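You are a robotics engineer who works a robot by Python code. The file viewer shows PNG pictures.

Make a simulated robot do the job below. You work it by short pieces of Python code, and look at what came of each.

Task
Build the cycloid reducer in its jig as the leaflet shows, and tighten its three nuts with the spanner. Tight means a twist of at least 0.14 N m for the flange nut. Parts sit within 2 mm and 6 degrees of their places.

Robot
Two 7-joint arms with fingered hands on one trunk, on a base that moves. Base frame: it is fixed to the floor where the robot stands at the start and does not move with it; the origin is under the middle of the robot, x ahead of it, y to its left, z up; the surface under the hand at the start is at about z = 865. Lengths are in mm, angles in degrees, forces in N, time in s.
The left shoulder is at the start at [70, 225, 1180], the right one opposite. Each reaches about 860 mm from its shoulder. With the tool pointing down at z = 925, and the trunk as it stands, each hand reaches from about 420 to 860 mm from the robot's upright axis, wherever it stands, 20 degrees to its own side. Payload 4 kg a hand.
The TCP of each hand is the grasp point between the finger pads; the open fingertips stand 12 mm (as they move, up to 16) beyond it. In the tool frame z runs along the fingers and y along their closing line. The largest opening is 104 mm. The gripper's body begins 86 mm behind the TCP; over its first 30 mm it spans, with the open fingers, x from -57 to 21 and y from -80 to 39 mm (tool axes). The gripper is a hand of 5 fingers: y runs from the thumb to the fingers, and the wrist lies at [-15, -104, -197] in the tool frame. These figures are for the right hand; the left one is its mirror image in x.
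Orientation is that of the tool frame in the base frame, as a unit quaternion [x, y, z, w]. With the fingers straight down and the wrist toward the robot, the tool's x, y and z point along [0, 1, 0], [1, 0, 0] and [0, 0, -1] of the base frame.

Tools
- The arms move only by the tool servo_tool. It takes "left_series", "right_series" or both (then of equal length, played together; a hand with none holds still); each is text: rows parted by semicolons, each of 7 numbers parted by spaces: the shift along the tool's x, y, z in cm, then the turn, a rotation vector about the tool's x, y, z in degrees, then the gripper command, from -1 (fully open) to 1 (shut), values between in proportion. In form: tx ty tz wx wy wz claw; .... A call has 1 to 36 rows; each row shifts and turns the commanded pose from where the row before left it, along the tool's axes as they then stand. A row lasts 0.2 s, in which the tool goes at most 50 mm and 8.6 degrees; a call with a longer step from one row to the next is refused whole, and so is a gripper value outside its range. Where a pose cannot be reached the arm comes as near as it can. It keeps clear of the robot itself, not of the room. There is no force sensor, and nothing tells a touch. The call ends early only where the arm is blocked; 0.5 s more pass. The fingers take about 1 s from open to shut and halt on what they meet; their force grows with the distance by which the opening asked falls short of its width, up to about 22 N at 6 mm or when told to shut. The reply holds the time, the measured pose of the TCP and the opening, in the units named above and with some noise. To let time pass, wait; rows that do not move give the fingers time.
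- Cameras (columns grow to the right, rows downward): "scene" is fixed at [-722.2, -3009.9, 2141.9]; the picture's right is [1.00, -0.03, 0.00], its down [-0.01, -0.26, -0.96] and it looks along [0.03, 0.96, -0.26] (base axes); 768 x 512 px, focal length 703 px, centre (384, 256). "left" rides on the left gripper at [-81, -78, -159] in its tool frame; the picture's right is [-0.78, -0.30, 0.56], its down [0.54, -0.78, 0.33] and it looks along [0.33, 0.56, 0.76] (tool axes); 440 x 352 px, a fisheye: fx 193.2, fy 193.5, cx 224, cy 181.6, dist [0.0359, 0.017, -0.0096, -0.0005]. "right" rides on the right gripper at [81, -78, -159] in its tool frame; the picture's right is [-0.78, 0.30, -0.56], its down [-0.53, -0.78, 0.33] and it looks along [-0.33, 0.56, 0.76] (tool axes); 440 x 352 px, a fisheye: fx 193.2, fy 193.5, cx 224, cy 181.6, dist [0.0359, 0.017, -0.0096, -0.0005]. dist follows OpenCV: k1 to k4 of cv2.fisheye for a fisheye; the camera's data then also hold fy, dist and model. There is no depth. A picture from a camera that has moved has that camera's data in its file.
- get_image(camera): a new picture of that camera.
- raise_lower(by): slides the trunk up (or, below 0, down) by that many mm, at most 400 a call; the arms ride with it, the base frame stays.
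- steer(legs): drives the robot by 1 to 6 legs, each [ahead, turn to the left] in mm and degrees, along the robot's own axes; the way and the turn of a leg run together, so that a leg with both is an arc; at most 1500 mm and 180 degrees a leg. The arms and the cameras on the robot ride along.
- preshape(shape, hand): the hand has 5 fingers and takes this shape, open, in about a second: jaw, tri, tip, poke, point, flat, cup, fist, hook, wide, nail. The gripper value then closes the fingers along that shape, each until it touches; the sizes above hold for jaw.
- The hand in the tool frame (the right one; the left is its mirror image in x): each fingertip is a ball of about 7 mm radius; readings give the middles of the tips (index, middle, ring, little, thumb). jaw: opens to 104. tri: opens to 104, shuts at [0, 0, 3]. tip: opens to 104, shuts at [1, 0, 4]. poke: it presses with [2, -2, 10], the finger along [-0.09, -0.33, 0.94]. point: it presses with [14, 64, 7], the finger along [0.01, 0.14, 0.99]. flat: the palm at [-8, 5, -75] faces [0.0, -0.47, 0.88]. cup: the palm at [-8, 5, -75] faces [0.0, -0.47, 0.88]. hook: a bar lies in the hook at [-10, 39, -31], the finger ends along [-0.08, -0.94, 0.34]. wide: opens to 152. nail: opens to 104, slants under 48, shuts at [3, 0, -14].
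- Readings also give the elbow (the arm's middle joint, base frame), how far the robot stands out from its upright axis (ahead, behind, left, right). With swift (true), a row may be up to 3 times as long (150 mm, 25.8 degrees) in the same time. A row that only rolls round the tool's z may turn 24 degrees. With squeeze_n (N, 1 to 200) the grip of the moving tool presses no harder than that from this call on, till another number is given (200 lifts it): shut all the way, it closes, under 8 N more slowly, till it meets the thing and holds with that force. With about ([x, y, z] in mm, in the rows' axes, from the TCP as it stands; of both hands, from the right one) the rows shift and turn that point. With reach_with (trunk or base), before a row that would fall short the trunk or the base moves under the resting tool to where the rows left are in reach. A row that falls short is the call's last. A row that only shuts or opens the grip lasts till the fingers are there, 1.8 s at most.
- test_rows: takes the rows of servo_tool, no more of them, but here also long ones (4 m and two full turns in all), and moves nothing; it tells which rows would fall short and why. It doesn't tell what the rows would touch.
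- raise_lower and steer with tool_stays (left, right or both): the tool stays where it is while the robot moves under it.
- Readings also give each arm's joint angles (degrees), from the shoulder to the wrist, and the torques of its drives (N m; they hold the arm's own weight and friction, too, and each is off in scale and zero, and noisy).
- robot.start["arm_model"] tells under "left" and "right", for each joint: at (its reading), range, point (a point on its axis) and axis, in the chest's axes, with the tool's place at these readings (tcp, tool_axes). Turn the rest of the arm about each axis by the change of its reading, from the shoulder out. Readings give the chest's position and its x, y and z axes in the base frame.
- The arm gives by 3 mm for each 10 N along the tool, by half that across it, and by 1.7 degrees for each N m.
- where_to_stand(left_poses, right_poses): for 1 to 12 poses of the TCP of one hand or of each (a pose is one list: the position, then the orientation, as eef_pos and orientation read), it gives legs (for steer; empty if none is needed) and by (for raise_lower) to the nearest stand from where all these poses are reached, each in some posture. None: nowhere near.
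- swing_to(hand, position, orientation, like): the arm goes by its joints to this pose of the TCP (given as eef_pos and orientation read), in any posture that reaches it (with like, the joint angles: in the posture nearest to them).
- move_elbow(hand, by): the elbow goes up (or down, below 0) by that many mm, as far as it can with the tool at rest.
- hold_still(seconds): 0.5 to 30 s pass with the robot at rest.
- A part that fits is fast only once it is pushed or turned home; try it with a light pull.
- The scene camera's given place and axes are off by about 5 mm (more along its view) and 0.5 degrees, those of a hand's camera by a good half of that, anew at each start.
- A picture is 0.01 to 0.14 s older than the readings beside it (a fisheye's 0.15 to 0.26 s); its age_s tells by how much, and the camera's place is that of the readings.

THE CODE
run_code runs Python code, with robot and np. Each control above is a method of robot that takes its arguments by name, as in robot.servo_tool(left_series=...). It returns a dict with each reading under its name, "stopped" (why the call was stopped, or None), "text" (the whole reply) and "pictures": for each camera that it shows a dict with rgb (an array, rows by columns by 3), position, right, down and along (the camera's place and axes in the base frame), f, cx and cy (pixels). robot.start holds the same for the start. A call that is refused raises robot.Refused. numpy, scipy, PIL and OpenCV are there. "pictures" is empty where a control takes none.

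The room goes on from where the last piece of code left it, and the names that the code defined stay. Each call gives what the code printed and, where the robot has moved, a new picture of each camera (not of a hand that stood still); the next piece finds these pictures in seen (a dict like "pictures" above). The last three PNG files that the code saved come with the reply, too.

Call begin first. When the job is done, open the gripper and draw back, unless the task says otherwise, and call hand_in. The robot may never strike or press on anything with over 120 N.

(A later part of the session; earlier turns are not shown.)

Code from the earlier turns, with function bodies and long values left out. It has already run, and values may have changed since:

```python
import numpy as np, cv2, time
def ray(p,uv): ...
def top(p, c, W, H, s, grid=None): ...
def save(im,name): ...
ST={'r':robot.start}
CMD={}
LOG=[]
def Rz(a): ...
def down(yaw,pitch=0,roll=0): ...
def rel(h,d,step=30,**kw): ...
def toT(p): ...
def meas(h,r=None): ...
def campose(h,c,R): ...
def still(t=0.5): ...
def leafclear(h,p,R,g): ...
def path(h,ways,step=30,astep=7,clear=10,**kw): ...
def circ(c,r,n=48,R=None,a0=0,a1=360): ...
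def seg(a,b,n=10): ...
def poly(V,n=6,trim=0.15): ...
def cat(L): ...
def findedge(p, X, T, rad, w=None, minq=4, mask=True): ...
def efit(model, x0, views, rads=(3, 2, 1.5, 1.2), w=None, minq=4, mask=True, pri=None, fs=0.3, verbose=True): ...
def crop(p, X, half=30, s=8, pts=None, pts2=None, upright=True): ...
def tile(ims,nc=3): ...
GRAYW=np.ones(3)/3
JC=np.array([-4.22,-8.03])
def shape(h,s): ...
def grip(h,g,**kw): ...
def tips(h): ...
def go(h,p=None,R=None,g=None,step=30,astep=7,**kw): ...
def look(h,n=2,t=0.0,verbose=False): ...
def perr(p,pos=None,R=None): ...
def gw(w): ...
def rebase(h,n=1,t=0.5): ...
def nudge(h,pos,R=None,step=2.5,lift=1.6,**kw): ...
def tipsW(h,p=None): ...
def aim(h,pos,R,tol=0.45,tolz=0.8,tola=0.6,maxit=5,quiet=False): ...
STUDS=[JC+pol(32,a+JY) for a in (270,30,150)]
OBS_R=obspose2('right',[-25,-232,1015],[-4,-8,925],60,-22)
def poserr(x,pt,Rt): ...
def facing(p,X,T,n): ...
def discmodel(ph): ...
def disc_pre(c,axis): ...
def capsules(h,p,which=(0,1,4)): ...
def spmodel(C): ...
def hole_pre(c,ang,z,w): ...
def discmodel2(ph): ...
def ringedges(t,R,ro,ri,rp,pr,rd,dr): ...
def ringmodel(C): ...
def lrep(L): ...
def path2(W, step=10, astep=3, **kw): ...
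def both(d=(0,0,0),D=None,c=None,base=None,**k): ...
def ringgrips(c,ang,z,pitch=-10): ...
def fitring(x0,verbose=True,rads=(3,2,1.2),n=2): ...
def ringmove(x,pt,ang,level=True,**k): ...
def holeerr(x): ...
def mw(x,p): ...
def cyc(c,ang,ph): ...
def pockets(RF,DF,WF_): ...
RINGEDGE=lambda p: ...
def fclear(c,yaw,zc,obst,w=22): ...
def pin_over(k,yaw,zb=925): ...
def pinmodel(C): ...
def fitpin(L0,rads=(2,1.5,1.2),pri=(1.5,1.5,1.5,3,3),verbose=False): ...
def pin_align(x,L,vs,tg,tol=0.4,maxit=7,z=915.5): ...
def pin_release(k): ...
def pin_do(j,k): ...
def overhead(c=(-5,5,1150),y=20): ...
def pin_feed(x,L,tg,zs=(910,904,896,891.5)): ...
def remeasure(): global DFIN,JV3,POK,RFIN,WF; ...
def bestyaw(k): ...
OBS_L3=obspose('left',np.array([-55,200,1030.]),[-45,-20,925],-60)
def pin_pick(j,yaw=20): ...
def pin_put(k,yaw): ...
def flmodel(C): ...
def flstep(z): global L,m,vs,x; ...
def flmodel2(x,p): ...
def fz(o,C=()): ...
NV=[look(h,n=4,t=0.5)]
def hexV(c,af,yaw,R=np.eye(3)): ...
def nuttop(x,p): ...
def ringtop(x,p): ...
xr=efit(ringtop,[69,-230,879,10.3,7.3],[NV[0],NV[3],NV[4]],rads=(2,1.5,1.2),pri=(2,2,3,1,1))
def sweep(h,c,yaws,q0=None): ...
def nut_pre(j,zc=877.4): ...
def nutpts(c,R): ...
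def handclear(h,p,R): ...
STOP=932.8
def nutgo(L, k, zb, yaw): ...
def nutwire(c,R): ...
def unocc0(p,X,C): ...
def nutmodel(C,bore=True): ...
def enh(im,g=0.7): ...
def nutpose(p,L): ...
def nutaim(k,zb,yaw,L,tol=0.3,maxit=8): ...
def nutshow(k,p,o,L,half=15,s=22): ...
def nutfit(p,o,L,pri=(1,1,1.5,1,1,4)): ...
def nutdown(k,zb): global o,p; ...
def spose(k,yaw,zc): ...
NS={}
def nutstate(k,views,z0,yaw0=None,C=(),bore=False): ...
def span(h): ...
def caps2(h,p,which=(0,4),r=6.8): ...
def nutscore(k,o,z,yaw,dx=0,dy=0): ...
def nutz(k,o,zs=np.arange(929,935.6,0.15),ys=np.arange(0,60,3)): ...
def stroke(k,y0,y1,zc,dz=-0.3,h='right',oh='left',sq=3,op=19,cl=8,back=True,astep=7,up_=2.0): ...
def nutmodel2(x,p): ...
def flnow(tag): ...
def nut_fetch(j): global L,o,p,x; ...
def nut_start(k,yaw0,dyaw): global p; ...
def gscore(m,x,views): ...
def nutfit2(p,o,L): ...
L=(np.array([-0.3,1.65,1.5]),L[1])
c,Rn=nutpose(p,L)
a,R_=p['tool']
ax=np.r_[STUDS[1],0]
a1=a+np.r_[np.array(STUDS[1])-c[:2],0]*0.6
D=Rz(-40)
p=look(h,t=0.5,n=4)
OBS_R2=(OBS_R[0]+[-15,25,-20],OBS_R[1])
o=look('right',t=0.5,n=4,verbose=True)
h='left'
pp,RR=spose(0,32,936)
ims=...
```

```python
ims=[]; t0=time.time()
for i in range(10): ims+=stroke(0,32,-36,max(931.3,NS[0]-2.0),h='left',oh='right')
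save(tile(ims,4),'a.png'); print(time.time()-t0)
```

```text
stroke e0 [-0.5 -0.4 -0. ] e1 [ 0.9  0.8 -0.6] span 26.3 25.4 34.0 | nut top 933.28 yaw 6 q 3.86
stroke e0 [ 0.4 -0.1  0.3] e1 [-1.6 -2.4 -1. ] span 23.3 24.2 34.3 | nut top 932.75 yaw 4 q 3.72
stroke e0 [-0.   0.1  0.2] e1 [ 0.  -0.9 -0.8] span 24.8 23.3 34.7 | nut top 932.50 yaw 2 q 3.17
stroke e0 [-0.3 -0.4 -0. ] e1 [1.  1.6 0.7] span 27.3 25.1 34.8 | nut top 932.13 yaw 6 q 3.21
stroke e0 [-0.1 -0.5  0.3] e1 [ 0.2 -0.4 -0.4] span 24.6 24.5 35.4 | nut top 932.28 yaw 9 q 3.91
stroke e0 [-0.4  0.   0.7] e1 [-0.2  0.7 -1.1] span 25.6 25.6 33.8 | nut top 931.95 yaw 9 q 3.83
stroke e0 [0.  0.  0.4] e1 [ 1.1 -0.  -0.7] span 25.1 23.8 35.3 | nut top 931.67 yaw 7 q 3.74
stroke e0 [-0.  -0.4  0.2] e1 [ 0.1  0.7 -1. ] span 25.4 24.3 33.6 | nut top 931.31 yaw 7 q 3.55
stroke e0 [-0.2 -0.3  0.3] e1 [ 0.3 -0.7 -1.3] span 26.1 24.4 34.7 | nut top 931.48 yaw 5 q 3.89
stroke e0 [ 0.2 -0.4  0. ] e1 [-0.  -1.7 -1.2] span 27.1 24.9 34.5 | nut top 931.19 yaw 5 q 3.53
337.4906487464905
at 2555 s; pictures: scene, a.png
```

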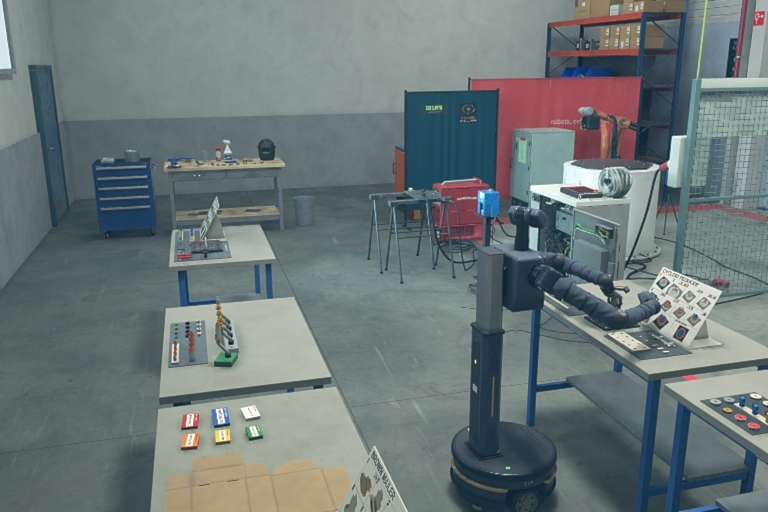

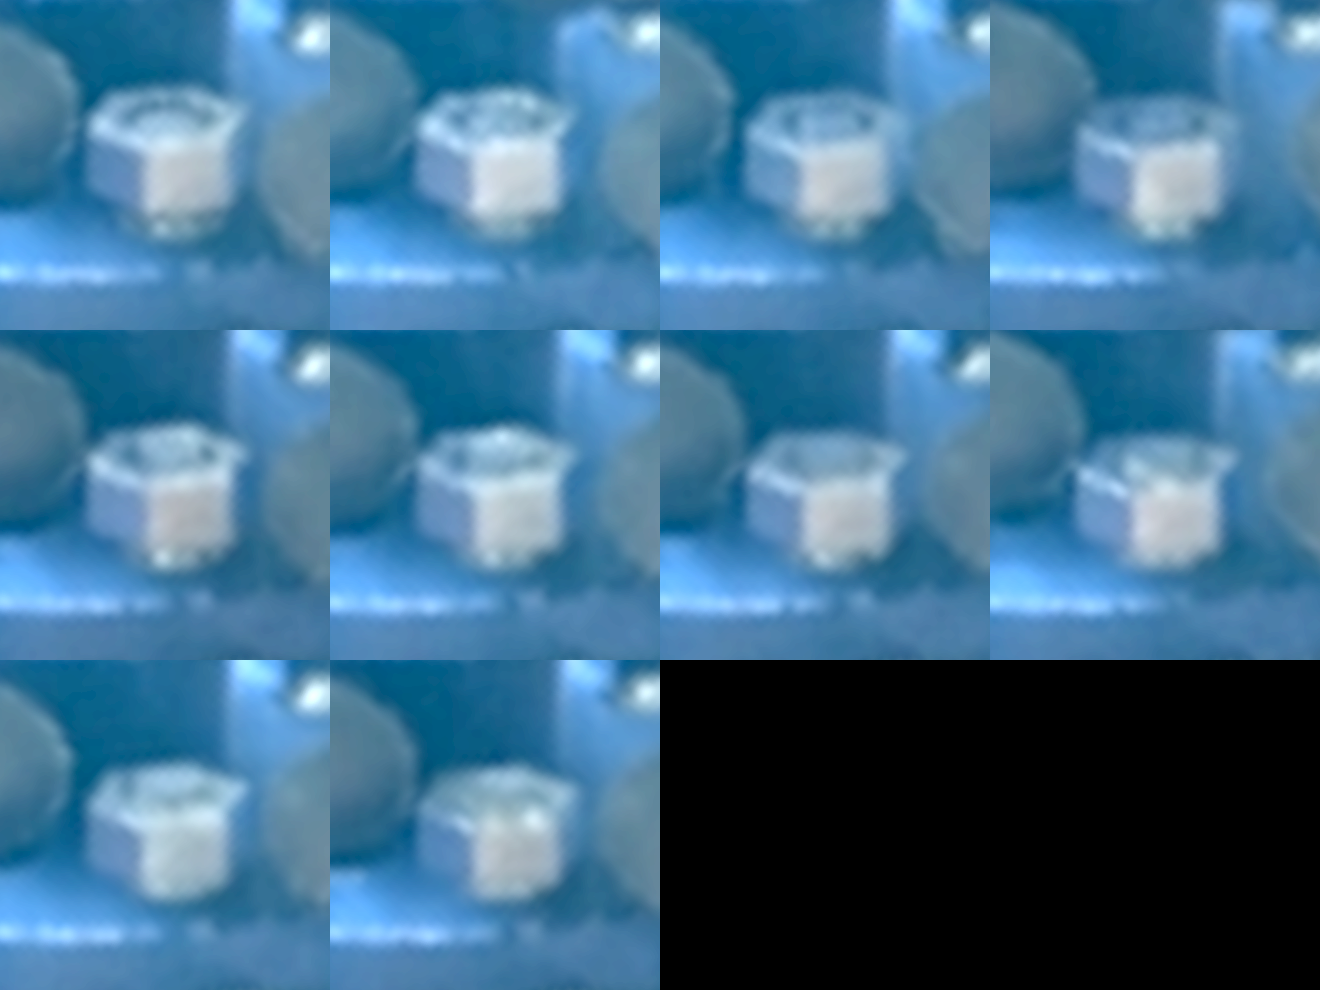

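```python
ims=[]
for i in range(8):
    y1=(-36,-18)[i%2]; y0=(42,30)[i%2] if i else 32
    ims+=stroke(0,y0,y1,931.1,h='left',oh='right')
save(tile(ims,4),'a.png')
```

```text
stroke e0 [0.  0.2 0.1] e1 [ 2.  1. -2.] span 24.9 22.4 33.7 | nut top 930.90 yaw 15 q 3.46
stroke e0 [-0.5  0.   0.2] e1 [-0.7 -0.6 -1.1] span 25.2 24.1 33.2 | nut top 931.46 yaw 21 q 3.28
stroke e0 [ 0.5 -0.5  0.3] e1 [-1.5  0.3 -1. ] span 25.0 25.9 33.4 | nut top 930.72 yaw 20 q 2.97
stroke e0 [ 0.7 -0.1  0.4] e1 [-0.5 -0.8  0.4] span 26.2 26.8 32.5 | nut top 930.89 yaw 23 q 3.27
stroke e0 [-0.7 -0.4  0.4] e1 [-0.2 -0.9 -1.6] span 26.6 26.6 33.7 | nut top 930.44 yaw 43 q 3.00
stroke e0 [ 0.1 -0.9  0.8] e1 [-0.3  0.1 -1.9] span 26.1 25.9 32.2 | nut top 930.86 yaw 23 q 2.79
stroke e0 [1.1 0.3 0.6] e1 [-0.5  0.4 -1.7] span 27.5 24.6 33.4 | nut top 930.00 yaw 14 q 2.78
stroke e0 [-0.2 -0.6  0.3] e1 [ 0.5 -0.1 -1.3] span 26.8 25.0 33.0 | nut top 929.98 yaw 21 q 2.68
at 2647 s; pictures: scene, a.png
```

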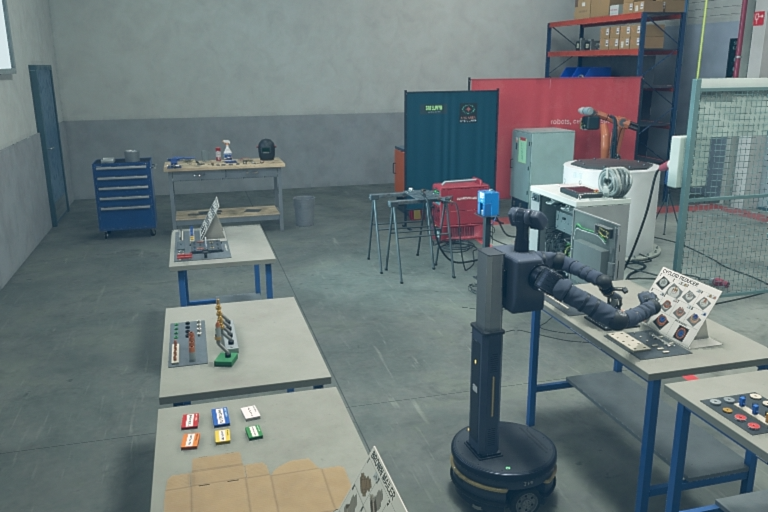

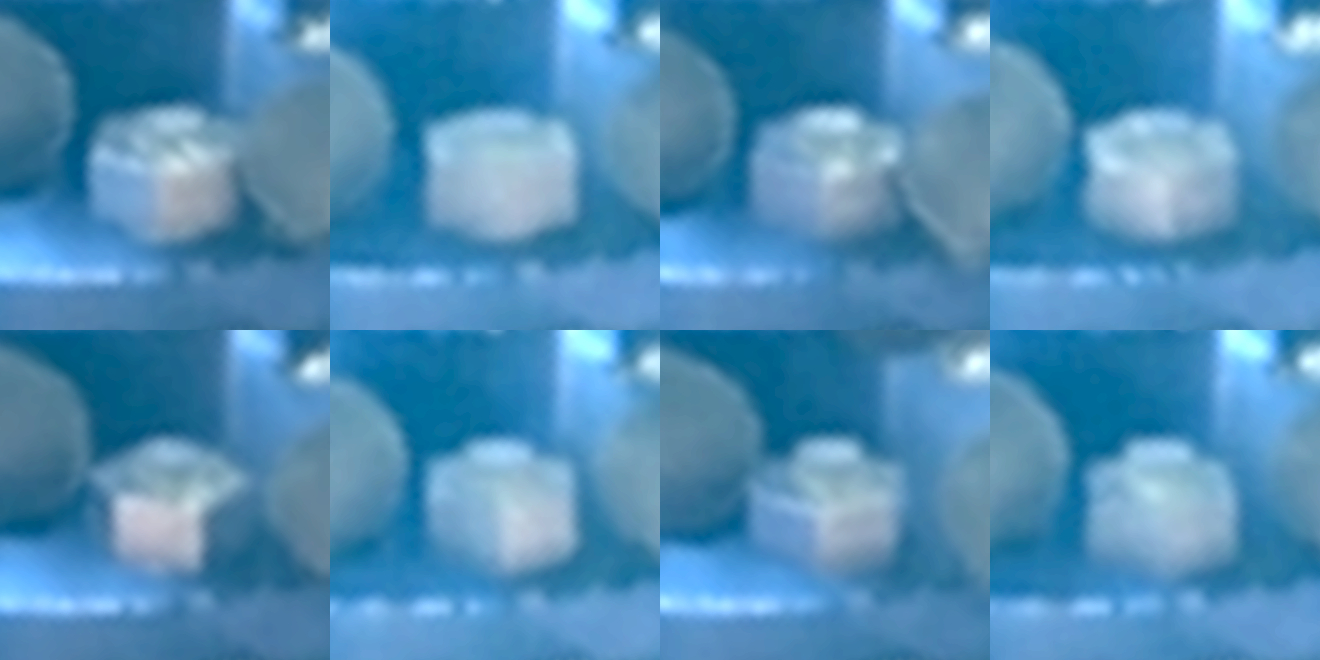

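```python
ims=[]; NS[0]=930.0
for y0,y1 in ((42,-36),(32,-36),(32,-36),(32,-10),(42,-36),(32,-10)):
    ims+=stroke(0,y0,y1,931.1,h='left',oh='right')
save(tile(ims,3),'a.png')
```

```text
stroke e0 [-0.9 -0.8  0.2] e1 [ 0.4  1.1 -0.7] span 27.3 26.7 34.2 | nut top 929.49 yaw 15 q 3.19
stroke e0 [-0.1  0.4  0.3] e1 [-1.8 -1.  -0.4] span 25.4 26.4 34.7 | nut top 929.61 yaw 20 q 3.25
stroke e0 [-0.1 -0.4 -0. ] e1 [0.7 0.8 0.1] span 26.0 23.9 32.7 | nut top 929.43 yaw 15 q 3.01
stroke e0 [-0.1  0.1  0.5] e1 [ 1.7  3.3 -0.4] span 24.4 25.0 34.5 | nut top 930.13 yaw 50 q 2.56
stroke e0 [-0.4  0.3  0.7] e1 [ 0.4  1.5 -0.2] span 26.9 25.0 34.3 | nut top 929.72 yaw 42 q 3.17
stroke e0 [-1.   0.7  0.4] e1 [ 1.1  1.2 -1.6] span 24.0 22.3 35.2 | nut top 930.29 yaw 36 q 2.46
at 2741 s; pictures: scene, a.png
```

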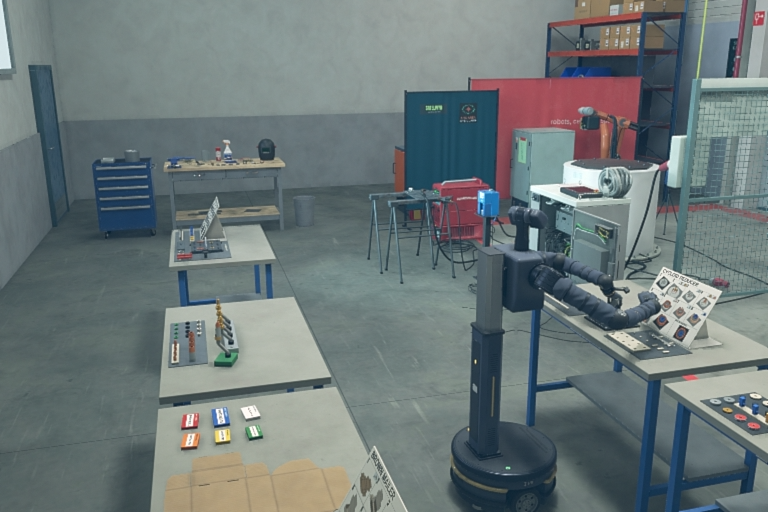

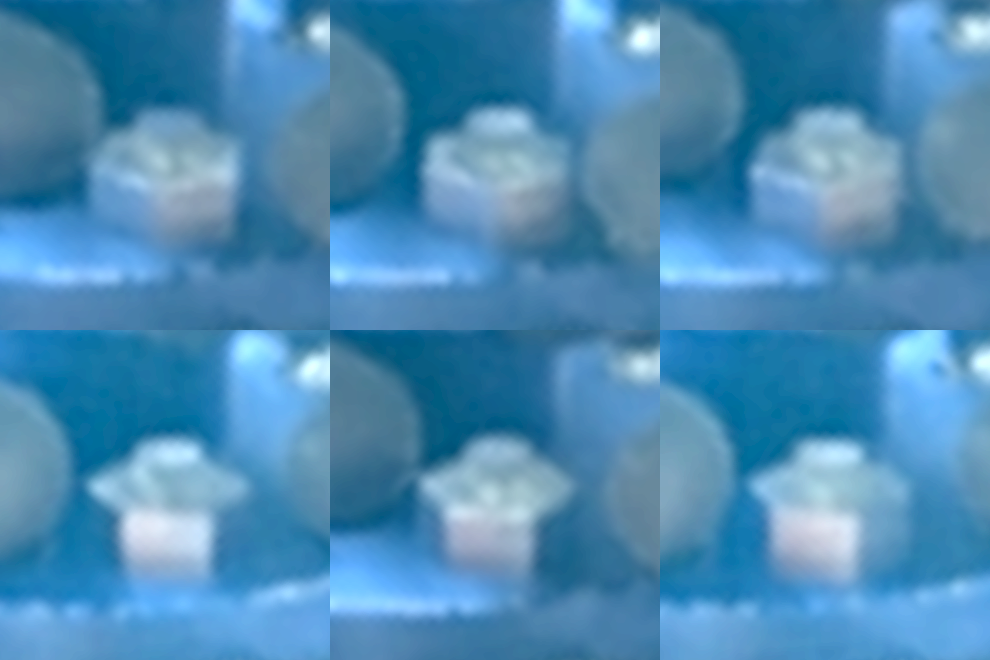

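```python
def stroke2(k,y0,y1,zc,dz=-0.3,h='left',oh='right',sq=3,op=19,cl=8,astep=7,up_=2.0,yb=None):
    pp,RR=spose(k,y0,zc)
    for i in range(4):
        p=rebase(h); e,a=perr(p,pp,RR)
        if (np.hypot(e[0],e[1])<1.0 and -0.8<e[2]<0.5 and np.linalg.norm(a)<1.0) or i==3: break
        nudge(h,pp,RR if np.linalg.norm(a)>0.7 else None)
    grip(h,gw(cl),squeeze_n=sq); s0=span(h)
    pp,RR=spose(k,y1,zc+dz); go(h,pp,RR,astep=astep); s1=span(h); e1=meas(h)[0]-pp
    grip(h,gw(op)); rel(h,[0,0,up_]); still(); s3=span(h)
    if s3<30.5: grip(h,gw(op+5)); still(); grip(h,gw(op)); print('  reopened',span(h))
    pp,RR=spose(k,y0 if yb is None else yb,zc+up_); go(h,pp,RR,astep=8.4)
    o=look(oh,n=3,t=0.5); z,yw,q=nutz(k,o,zs=NS.get(k,934.8)+np.arange(-1,0.6,0.15)); NS[k]=z
    print('stroke e0',np.round(e,1),'e1',np.round(e1,1),'span %.1f %.1f %.1f'%(s0,s1,s3),'| nut top %.2f yaw %.0f q %.2f'%(z,yw,q))
    return [enh(crop(o,[*STUDS[k],929],15,11))]
h='left'; pp,RR=spose(1,-24,965); path(h,[(CMD[h][0]+[0,0,12],None,None,4),(CMD[h][0]+[0,0,32],None),(pp,RR)])
pp,RR=spose(1,-24,950); go(h,pp,RR,step=10); aim(h,pp,RR,tol=1,tolz=1.2,maxit=3)
pp,RR=spose(1,-24,936); go(h,pp,RR,step=3)
NS[1]=934.2; ims=[]
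for i in range(8): ims+=stroke2(1,-24,-93,max(931.3,NS[1]-2.2))
save(tile(ims,4),'a.png')
```

```text
aim left 1 [ 0.04 -0.99 -0.45] [-0.18 -0.05  0.08]
stroke e0 [0.2 0.5 0.1] e1 [-2.3 -0.2 -1.2] span 22.6 21.8 35.8 | nut top 934.45 yaw 13 q 2.93
stroke e0 [0.2 0.2 0.4] e1 [ 2.2 -0.3 -1.4] span 25.2 21.1 34.2 | nut top 933.91 yaw 12 q 3.00
stroke e0 [0.4 0.7 0.4] e1 [-0.3  1.1 -1.5] span 24.3 25.4 34.1 | nut top 934.10 yaw 12 q 2.96
stroke e0 [ 0.1  0.2 -0.2] e1 [-0.7 -1.3 -0.8] span 23.0 21.4 35.5 | nut top 933.97 yaw 12 q 2.91
stroke e0 [-0.9  0.4 -0.1] e1 [ 0.6 -0.6 -0.7] span 24.5 23.1 34.7 | nut top 934.03 yaw 50 q 2.78
stroke e0 [-0.5 -0.2  0.3] e1 [-0.4  1.8  0.4] span 24.2 24.1 33.8 | nut top 933.83 yaw 12 q 3.20
stroke e0 [0.  0.2 0.4] e1 [-1.  -0.9 -1.3] span 25.9 21.2 33.2 | nut top 933.54 yaw 13 q 2.72
stroke e0 [-0.3 -0.3  0.3] e1 [-0.2 -0.2 -1.3] span 26.0 26.4 33.9 | nut top 933.48 yaw 13 q 2.80
at 2858 s; pictures: scene, left, a.png
```

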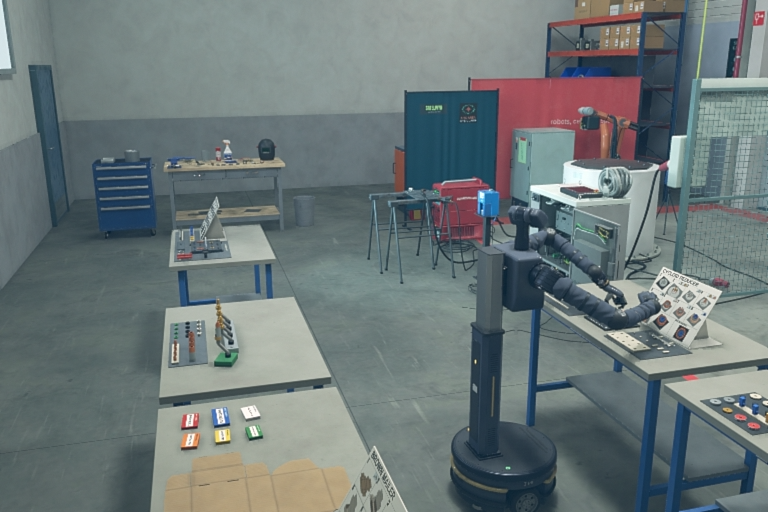

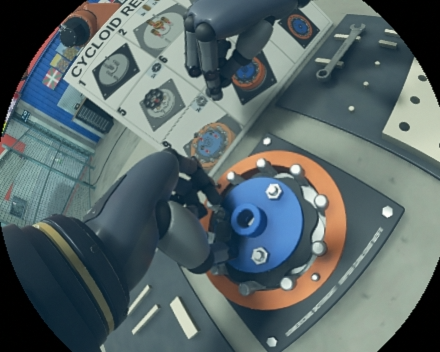

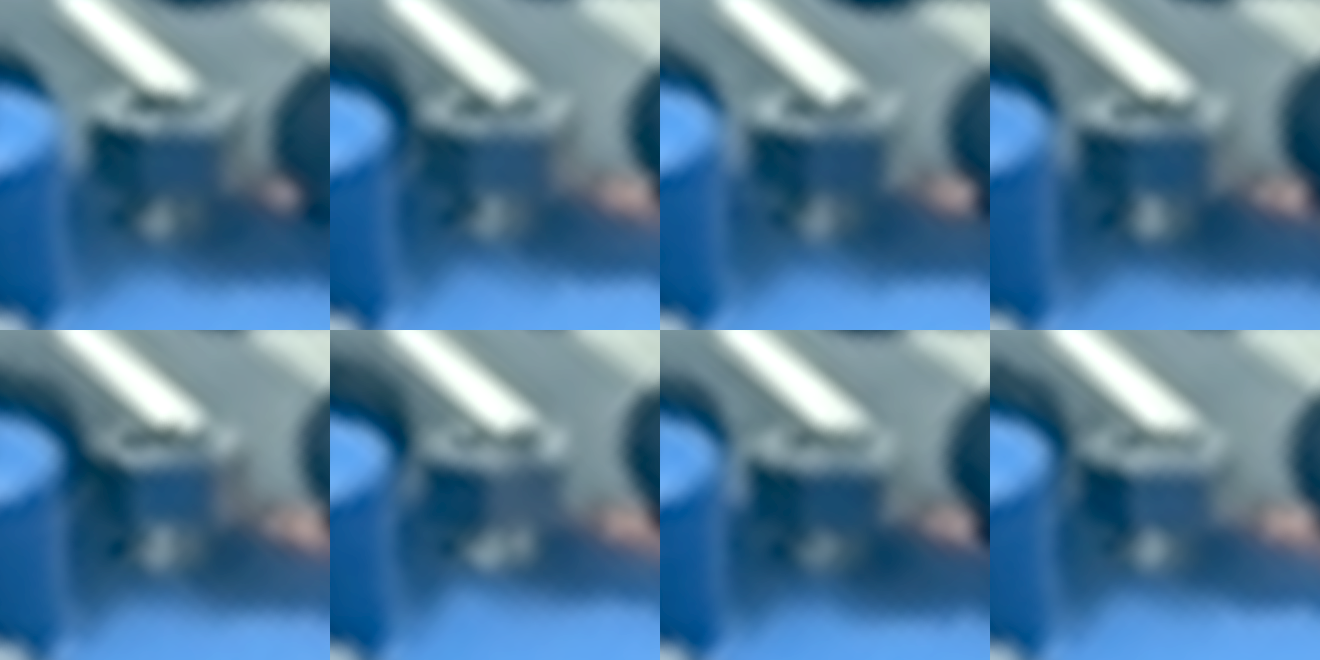

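```python
ims=[]
for i in range(10): ims+=stroke2(1,-22,-98,max(931.3,NS[1]-2.2))
save(tile(ims,4),'a.png')
```

```text
stroke e0 [-0.5  0.5  0.4] e1 [-1.2  1.3 -1. ] span 23.7 21.4 35.1 | nut top 933.62 yaw 54 q 3.00
stroke e0 [-0.6 -0.1  0.5] e1 [-0.5 -0.1 -1.5] span 25.5 21.9 33.7 | nut top 933.56 yaw 50 q 3.00
stroke e0 [-0.8  0.4  0.5] e1 [-0.1 -0.7 -1.3] span 22.3 22.3 34.0 | nut top 933.19 yaw 51 q 3.01
stroke e0 [-0.3  0.3  0.2] e1 [-0.3 -1.4 -1.6] span 23.9 21.6 34.6 | nut top 933.29 yaw 51 q 3.03
stroke e0 [-0.4  0.9  0.3] e1 [-1.6 -0.2 -1.4] span 24.4 22.0 34.9 | nut top 932.71 yaw 51 q 3.00
stroke e0 [ 0.4 -0.5  0.4] e1 [-1.   1.5 -0.3] span 20.5 22.8 34.9 | nut top 932.58 yaw 49 q 2.77
stroke e0 [-0.6  0.5  0.4] e1 [ 0.4 -0.  -1.9] span 24.9 23.1 35.9 | nut top 931.24 yaw 13 q 2.89
stroke e0 [-0.8  0.1 -0. ] e1 [-0.6  0.3  0.6] span 26.4 22.1 34.8 | nut top 931.32 yaw 21 q 2.66
stroke e0 [-0.5  0.3  0.4] e1 [-0.8 -0.2 -1.5] span 22.9 23.0 35.1 | nut top 931.06 yaw 15 q 3.08
stroke e0 [0.4 0.5 0.4] e1 [-0.3  0.9 -0.1] span 26.5 21.2 35.4 | nut top 930.95 yaw 15 q 3.02
at 2982 s; pictures: scene, a.png
```

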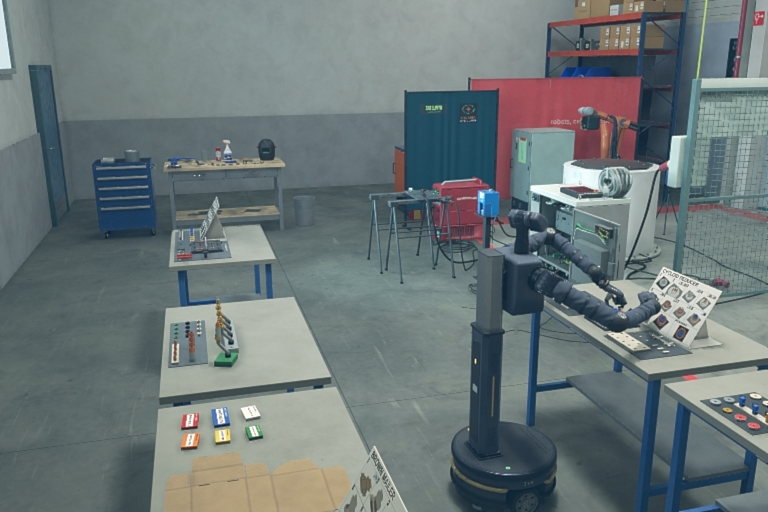

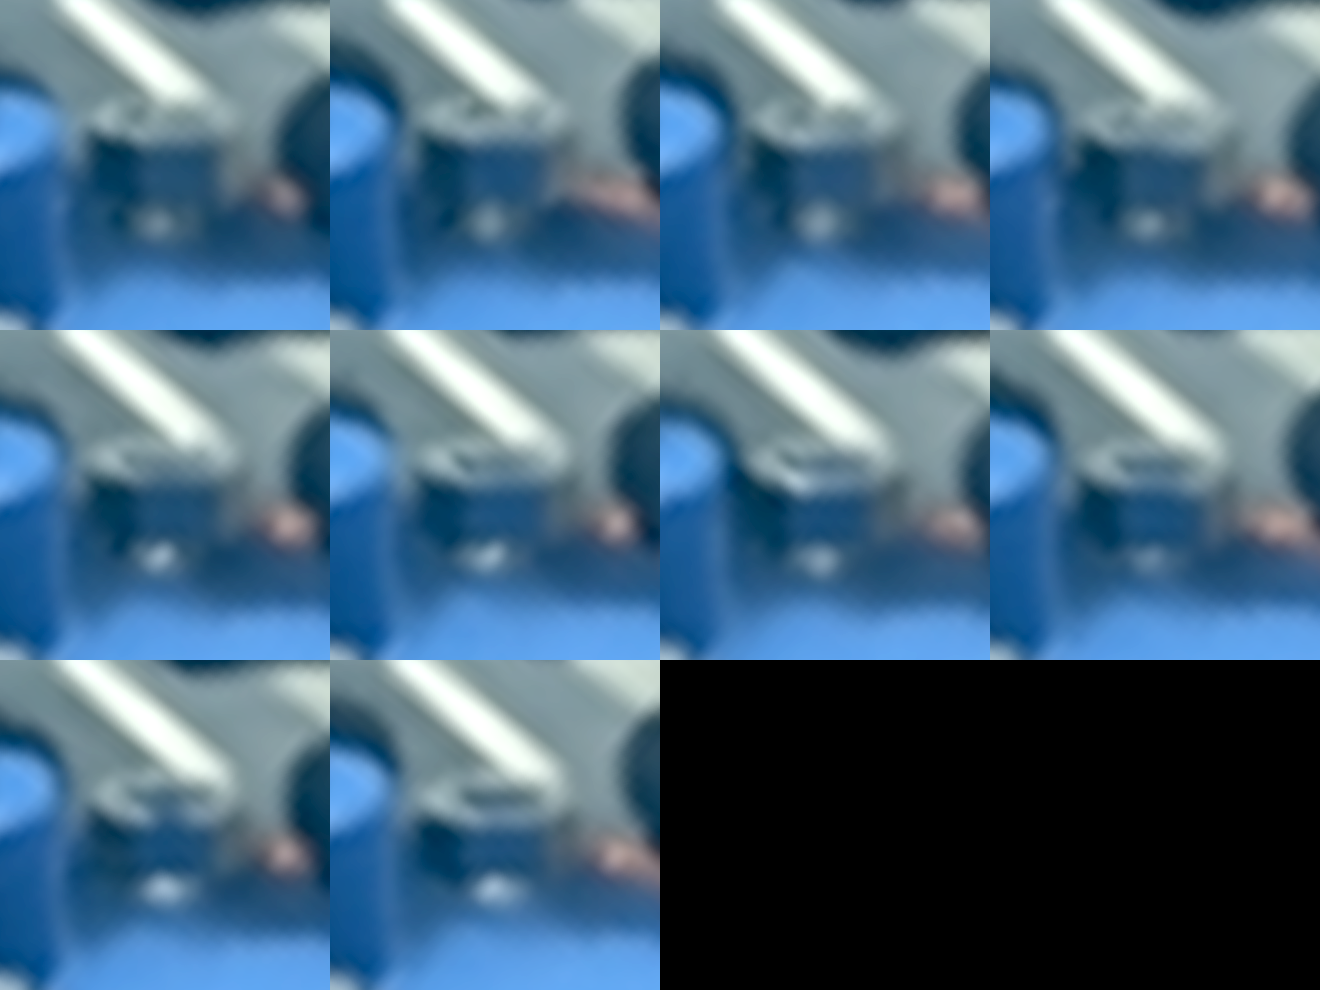

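```python
ims=[]
for y1 in (-98,)*7+(-72,-98,-72): ims+=stroke2(1,-22,y1,931.1)
save(tile(ims,4),'a.png')
```

```text
stroke e0 [-0.6 -0.9  0.6] e1 [ 0.4 -0.9 -0.3] span 23.6 22.6 35.1 | nut top 931.00 yaw 12 q 3.04
stroke e0 [-0.5  0.2  0.2] e1 [-0.2  0.7 -2.6] span 26.2 24.6 34.4 | nut top 930.48 yaw 12 q 2.88
stroke e0 [-0.1 -0.4  0.5] e1 [-0.3 -0.1  0. ] span 25.3 25.0 34.5 | nut top 930.87 yaw 50 q 2.68
stroke e0 [0.2 0.7 0.2] e1 [-0.1 -0.  -1.7] span 24.9 23.7 34.5 | nut top 930.54 yaw 58 q 2.28
stroke e0 [ 0.1 -0.1  0.3] e1 [ 0.5 -1.1 -0.6] span 25.7 24.0 33.9 | nut top 930.60 yaw 44 q 2.81
stroke e0 [-0.3  0.1  0.2] e1 [ 0.9 -1.2 -1.6] span 26.1 24.2 34.4 | nut top 930.16 yaw 56 q 2.25
stroke e0 [-0.2  0.7  0.5] e1 [-1.6  0.5 -1. ] span 24.8 23.6 34.1 | nut top 929.88 yaw 53 q 2.35
stroke e0 [0.5 0.  0.5] e1 [ 0.  -0.4  0.7] span 23.5 23.3 35.6 | nut top 929.75 yaw 15 q 2.84
stroke e0 [-0.1  1.3  0.5] e1 [ 2.6 -1.  -1.1] span 24.7 24.8 34.0 | nut top 929.64 yaw 14 q 2.53
stroke e0 [0.4 0.5 0.4] e1 [-0.  -1.4 -0.9] span 23.9 22.0 35.1 | nut top 929.96 yaw 13 q 2.66
at 3102 s; pictures: scene, a.png
```

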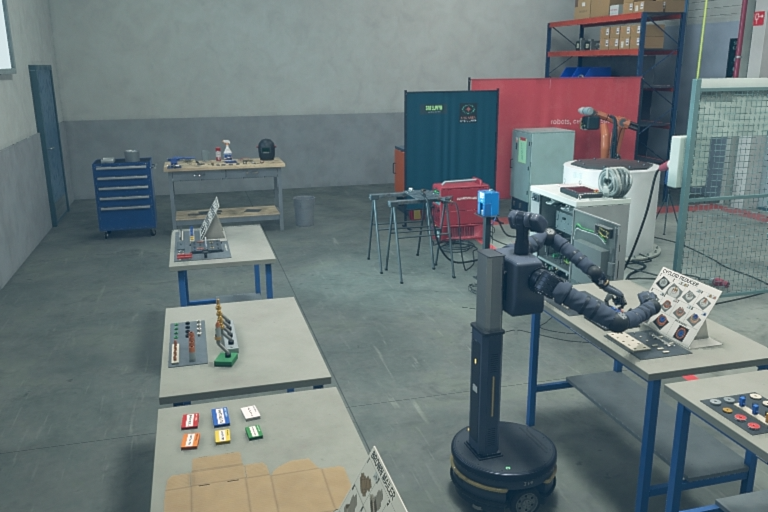

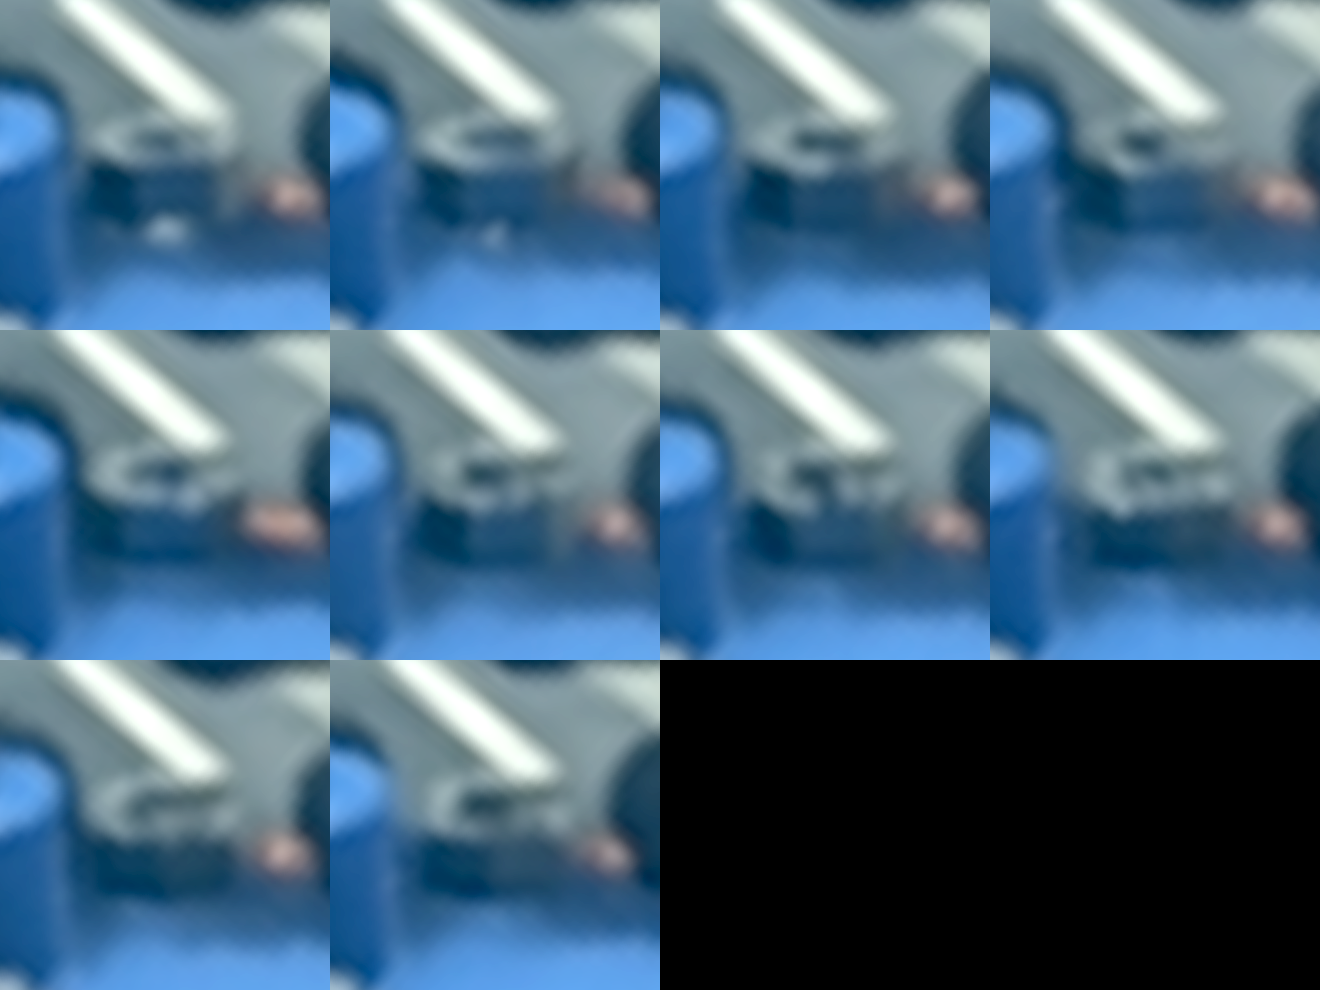

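```python
h='left'; path(h,[(CMD[h][0]+[0,0,12],None,None,4),(CMD[h][0]+[0,0,70],None)]); shape(h,'tip'); grip(h,1)
pp,RR=campose('left',[-5,-8,1125],down(-5)); print(pp,handclear('left',pp,RR)); go(h,pp,RR)
p=look(h,t=0.5,n=6); o=look('right',n=6)
def nutyaw(k,p,z=929.4):
    mm=lambda x,q:(*poly(hexV([x[1],x[2],z],12.9,x[0]),5,0.12),np.array([.7,.3,-.3]))
    best=None
    for y0 in (0,20,40):
        x=efit(mm,[y0,*STUDS[k]],[p],rads=(1.5,1.2,1.0),mask=False,pri=(20,.4,.4),verbose=False); s_=np.mean(efit.r**2)
        if best is None or s_<best[0]: best=(s_,x,efit.sd[0])
    return round(best[1][0]%60,1),np.round(best[1][1:]-STUDS[k],2),round(np.sqrt(best[0]),2),round(best[2],1)
ims=[]
for k in range(3):
    r=nutyaw(k,p); print(k,r,np.round(nutz(k,o,zs=np.arange(928.6,931,0.15)),2))
    ims.append(top(p,[*STUDS[k],929.4],24,24,18))
ims+=[crop(o,[*STUDS[k],928],12,18) for k in range(3)]
save(tile(ims,3),'a.png'); NUT_TOPVIEW0=p; NUT_SIDE0=o
```

```text
[ 79.763  65.894 966.   ] (955.0, 43.1, 85.8)
0 (np.float64(34.7), array([-0.17,  0.1 ]), np.float64(0.16), np.float64(1.8)) [929.38  18.53   3.84]
1 (np.float64(9.1), array([-0.06,  0.11]), np.float64(0.19), np.float64(2.3)) [929.01  14.62   4.12]
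2 (np.float64(56.2), array([-0.18,  0.1 ]), np.float64(0.21), np.float64(1.8)) [928.77  30.24   3.52]
at 3115 s; pictures: scene, left, a.png
```

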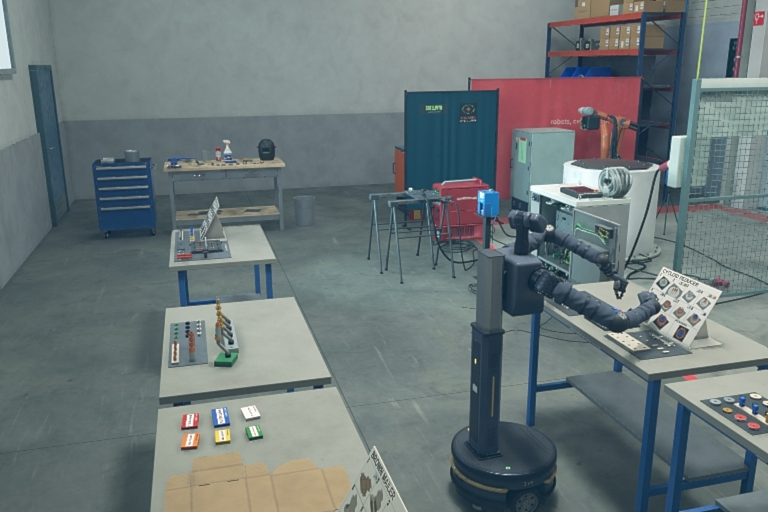

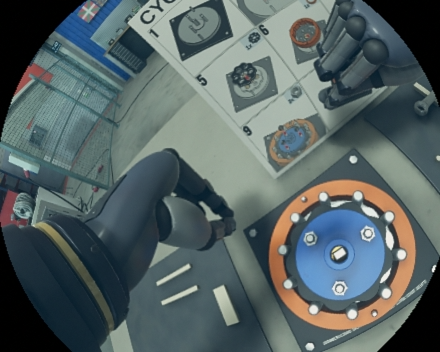

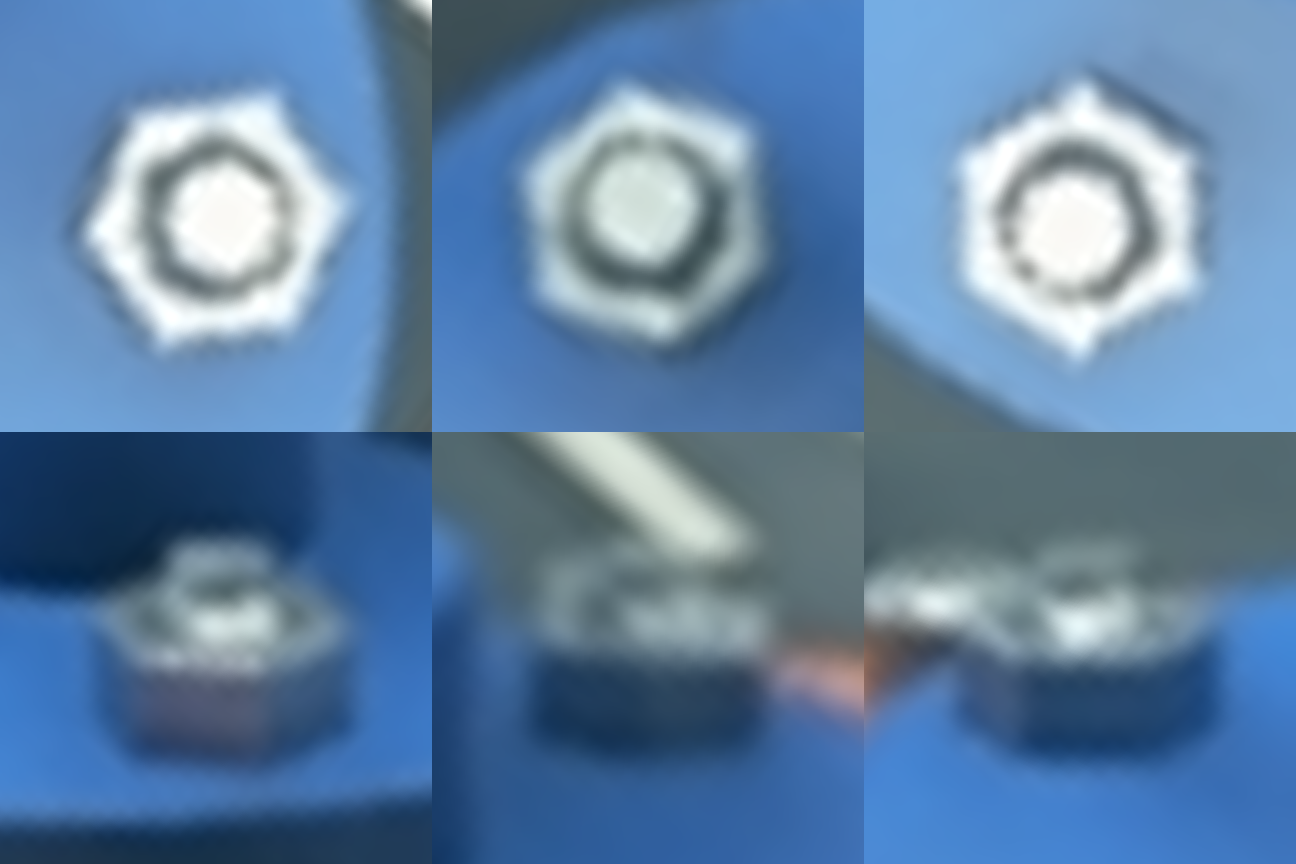

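```python
import matplotlib; matplotlib.use('Agg'); import matplotlib.pyplot as plt
def ringprof(p,c,R=np.eye(3),r=7.1,n=96):
    X,T=circ(c,r,n,R); U,N,ok,b=findedge(p,X,T,1.2,-GRAYW,3,False)
    d=ray(p,U); nn=R[:,2]; P=p['position']+d*(((np.asarray(c)-p['position'])@nn)/(d@nn))[:,None]; Q=(P-c)@R
    return np.degrees(np.arctan2(Q[:,1],Q[:,0]))[ok],np.hypot(Q[:,0],Q[:,1])[ok]
def harm(a,r,ks=(1,2,6,8,10,12,14,16)):
    A=np.column_stack([np.ones(len(a))]+[f(np.radians(k*a)) for k in ks for f in (np.cos,np.sin)]); c=np.linalg.lstsq(A,r,rcond=None)[0]
    return round(c[0],2),{k:(round(float(np.hypot(c[1+2*i],c[2+2*i])),3),round(float(np.degrees(np.arctan2(c[2+2*i],c[1+2*i]))/k),1)) for i,k in enumerate(ks)}
for p_ in (NV[4],NV[3]): print(harm(*ringprof(p_,xr[:3])))
def handle(x,p):
    ys=np.array([-245,-260,-280,-300,-320,-340]); L_=[]
    for (y0,y1,w0,w1) in ((-275,-305,x[3],x[4]),(-305,-338,x[4],x[5])):
        c0=x[0]+x[1]*(y0+300)/100; c1=x[0]+x[1]*(y1+300)/100
        L_+=[seg([c0-w0/2,y0,x[2]],[c1-w1/2,y1,x[2]],12),seg([c1+w1/2,y1,x[2]],[c0+w0/2,y0,x[2]],12)]
    return (*cat(L_),GRAYW)
xh=efit(handle,[68,1.5,876.5,12,12.5,13.5],[NV[2],NV[3],NV[4]],rads=(2,1.5,1.2),pri=(2,2,1,2,2,2))
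save(np.vstack([top(NV[3],[68,-310,877],190,40,7,10),top(NV[0],[68,-310,877],190,40,7,10),top(LOG[-2],[68,-310,877],190,40,7,10)]),'a.png')
save(top(NV[4],xr[:3],26,26,30),'b.png')
```

```text
Traceback (most recent call last):
  File "code173", line 1, in <module>
    import matplotlib; matplotlib.use('Agg'); import matplotlib.pyplot as plt
    ^^^^^^^^^^^^^^^^^
ModuleNotFoundError: No module named 'matplotlib'
at 3115 s; pictures: none, as the robot has not moved
```

```python
def ringprof(p,c,R=np.eye(3),r=7.1,n=96):
    X,T=circ(c,r,n,R); U,N,ok,b=findedge(p,X,T,1.2,-GRAYW,3,False)
    d=ray(p,U); nn=R[:,2]; P=p['position']+d*(((np.asarray(c)-p['position'])@nn)/(d@nn))[:,None]; Q=(P-c)@R
    return np.degrees(np.arctan2(Q[:,1],Q[:,0]))[ok],np.hypot(Q[:,0],Q[:,1])[ok]
def harm(a,r,ks=(1,2,6,8,10,12,14,16)):
    A=np.column_stack([np.ones(len(a))]+[f(np.radians(k*a)) for k in ks for f in (np.cos,np.sin)]); c=np.linalg.lstsq(A,r,rcond=None)[0]
    return round(float(c[0]),2),{k:(round(float(np.hypot(c[1+2*i],c[2+2*i])),3),round(float(np.degrees(np.arctan2(c[2+2*i],c[1+2*i]))/k),1)) for i,k in enumerate(ks)}
for p_ in (NV[4],NV[3]): print(harm(*ringprof(p_,xr[:3])))
def handle(x,p):
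    L_=[]
    for (y0,y1,w0,w1) in ((-275,-305,x[3],x[4]),(-305,-338,x[4],x[5])):
        c0=x[0]+x[1]*(y0+300)/100; c1=x[0]+x[1]*(y1+300)/100
        L_+=[seg([c0-w0/2,y0,x[2]],[c1-w1/2,y1,x[2]],12),seg([c1+w1/2,y1,x[2]],[c0+w0/2,y0,x[2]],12)]
    return (*cat(L_),GRAYW)
xh=efit(handle,[68,1.5,876.5,12,12.5,13.5],[NV[2],NV[3],NV[4]],rads=(2,1.5,1.2),pri=(2,2,1,2,2,2))
save(np.vstack([top(NV[3],[68,-310,877],190,40,7,10),top(NV[0],[68,-310,877],190,40,7,10),top(LOG[-2],[68,-310,877],190,40,7,10)]),'a.png')
save(top(NV[4],xr[:3],26,26,30),'b.png')
```

```text
(7.17, {1: (0.229, 15.2), 2: (0.045, -3.1), 6: (0.115, -5.3), 8: (0.044, -10.0), 10: (0.038, -1.8), 12: (0.042, -0.6), 14: (0.01, -10.8), 16: (0.015, -4.7)})
(7.18, {1: (0.06, 108.7), 2: (0.068, -59.6), 6: (0.015, -17.8), 8: (0.007, -20.5), 10: (0.034, -14.7), 12: (0.058, 0.1), 14: (0.015, -12.7), 16: (0.005, -5.3)})
fit [ 68.33   1.72 876.55  10.47  10.74  12.04] sd [0.05 0.21 0.85 0.2  0.13 0.2 ] n 123 med 0.18 in 0.91
at 3115 s; pictures: a.png, b.png
```

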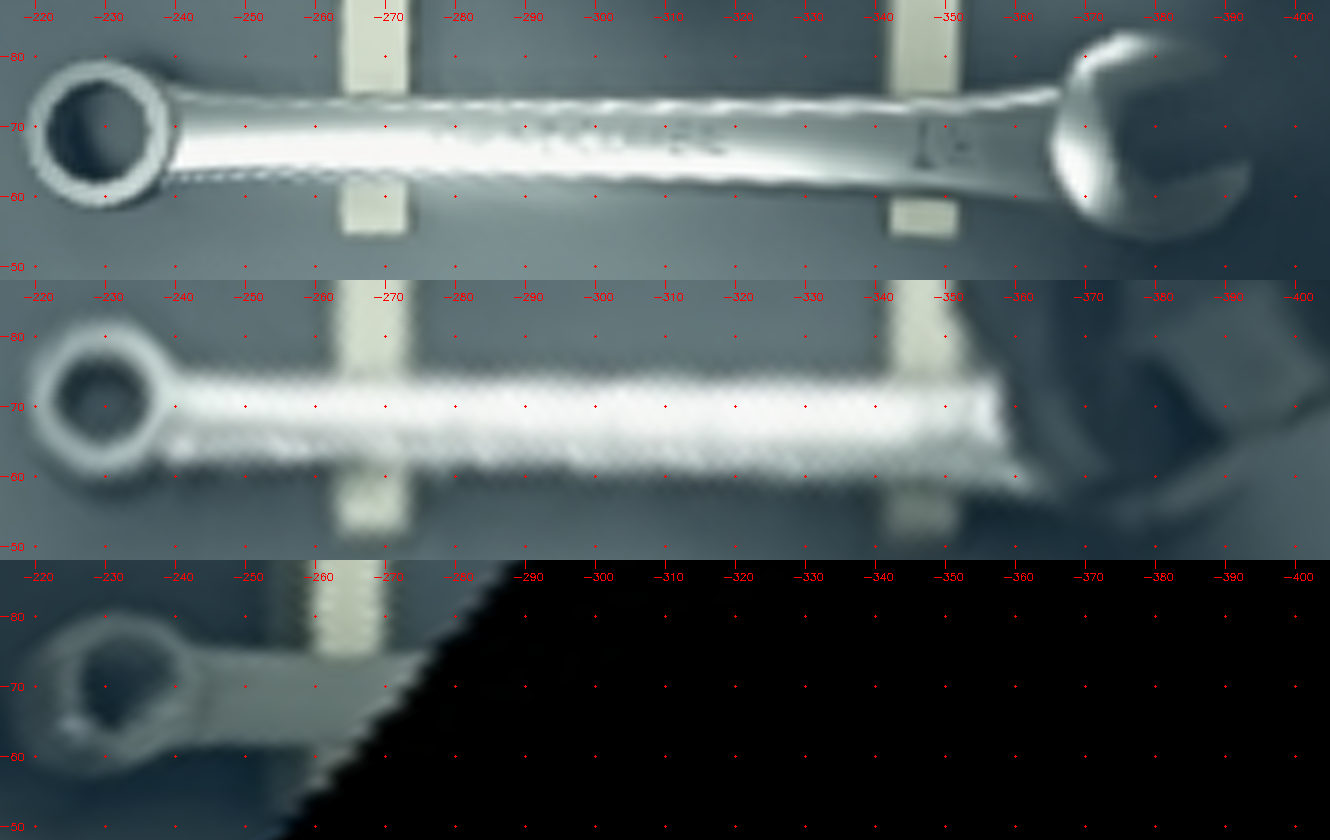

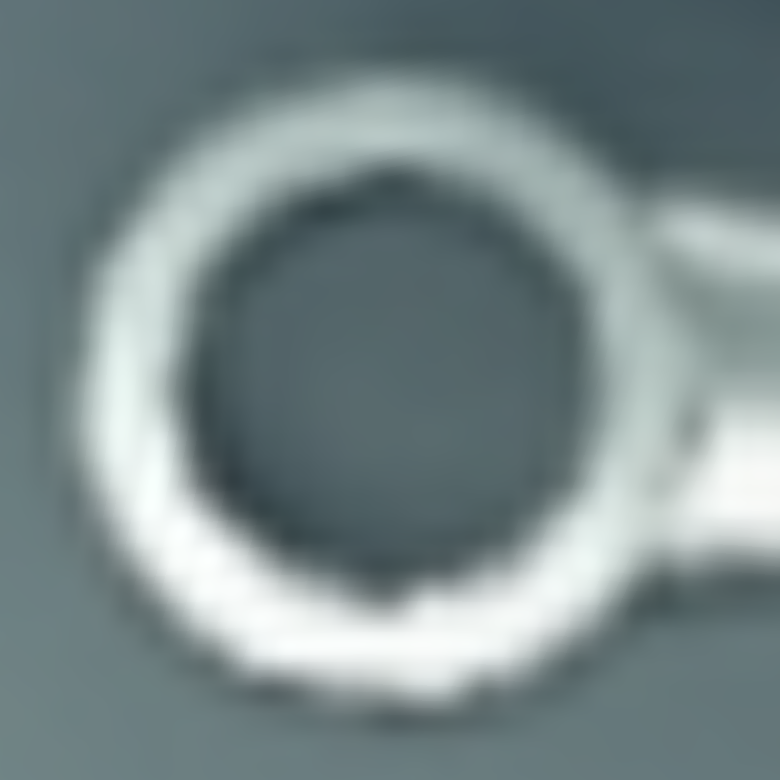

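```python
path('left',[([40,130,1010],down(-5))])
h='right'; SPY=-318.; SPX=xh[0]+xh[1]*(SPY+300)/100; R=down(-1.0,-2.5)
path(h,[(OBS_R[0]+[-70,-50,40],OBS_R[1]),([30,-290,990],down(0))])
shape(h,'tri'); grip(h,gw(24),squeeze_n=6); still(); print(tips(h).tolist())
SP_T=np.array([SPX,SPY,875.9])-R@[0,-0.3,3.5]; SP_R=R.copy(); print(leafclear(h,SP_T,R,0.5))
go(h,SP_T+[0,0,30],R); aim(h,SP_T+[0,0,30],R,tol=1,tolz=1.5)
go(h,SP_T+[0,0,3.5],step=4); aim(h,SP_T+[0,0,3.5],R,tol=0.6,tolz=0.8,maxit=4)
go(h,SP_T,step=1.5); p0=look(h,t=0.5,n=4); print('at',*perr(p0,SP_T,R)); print(np.round(tipsW(h,p0)[[0,1,4]]-[SPX,SPY,0],1))
save(crop(p0,[SPX,-285,877],65,8),'a.png')
```

```text
[[8.7, 18.8, 4.1], [-8.7, 19.0, 3.9], [-24.6, -7.1, -55.0], [-36.1, -8.0, -63.0], [-0.6, -19.4, 2.6]]
0.7573442890375814
aim right 0 [-0.78  0.43 -1.36] [0.03 0.08 0.16]
aim right 0 [ 0.49 -0.15  0.43] [0.04 0.06 0.15]
at [ 0.331 -0.19   0.686] [0.029 0.062 0.149]
[[ 19.6   8.2 876.8]
 [ 19.5  -9.2 877. ]
 [-18.8  -0.5 876.7]]
at 3131 s; pictures: scene, right, left, a.png
```

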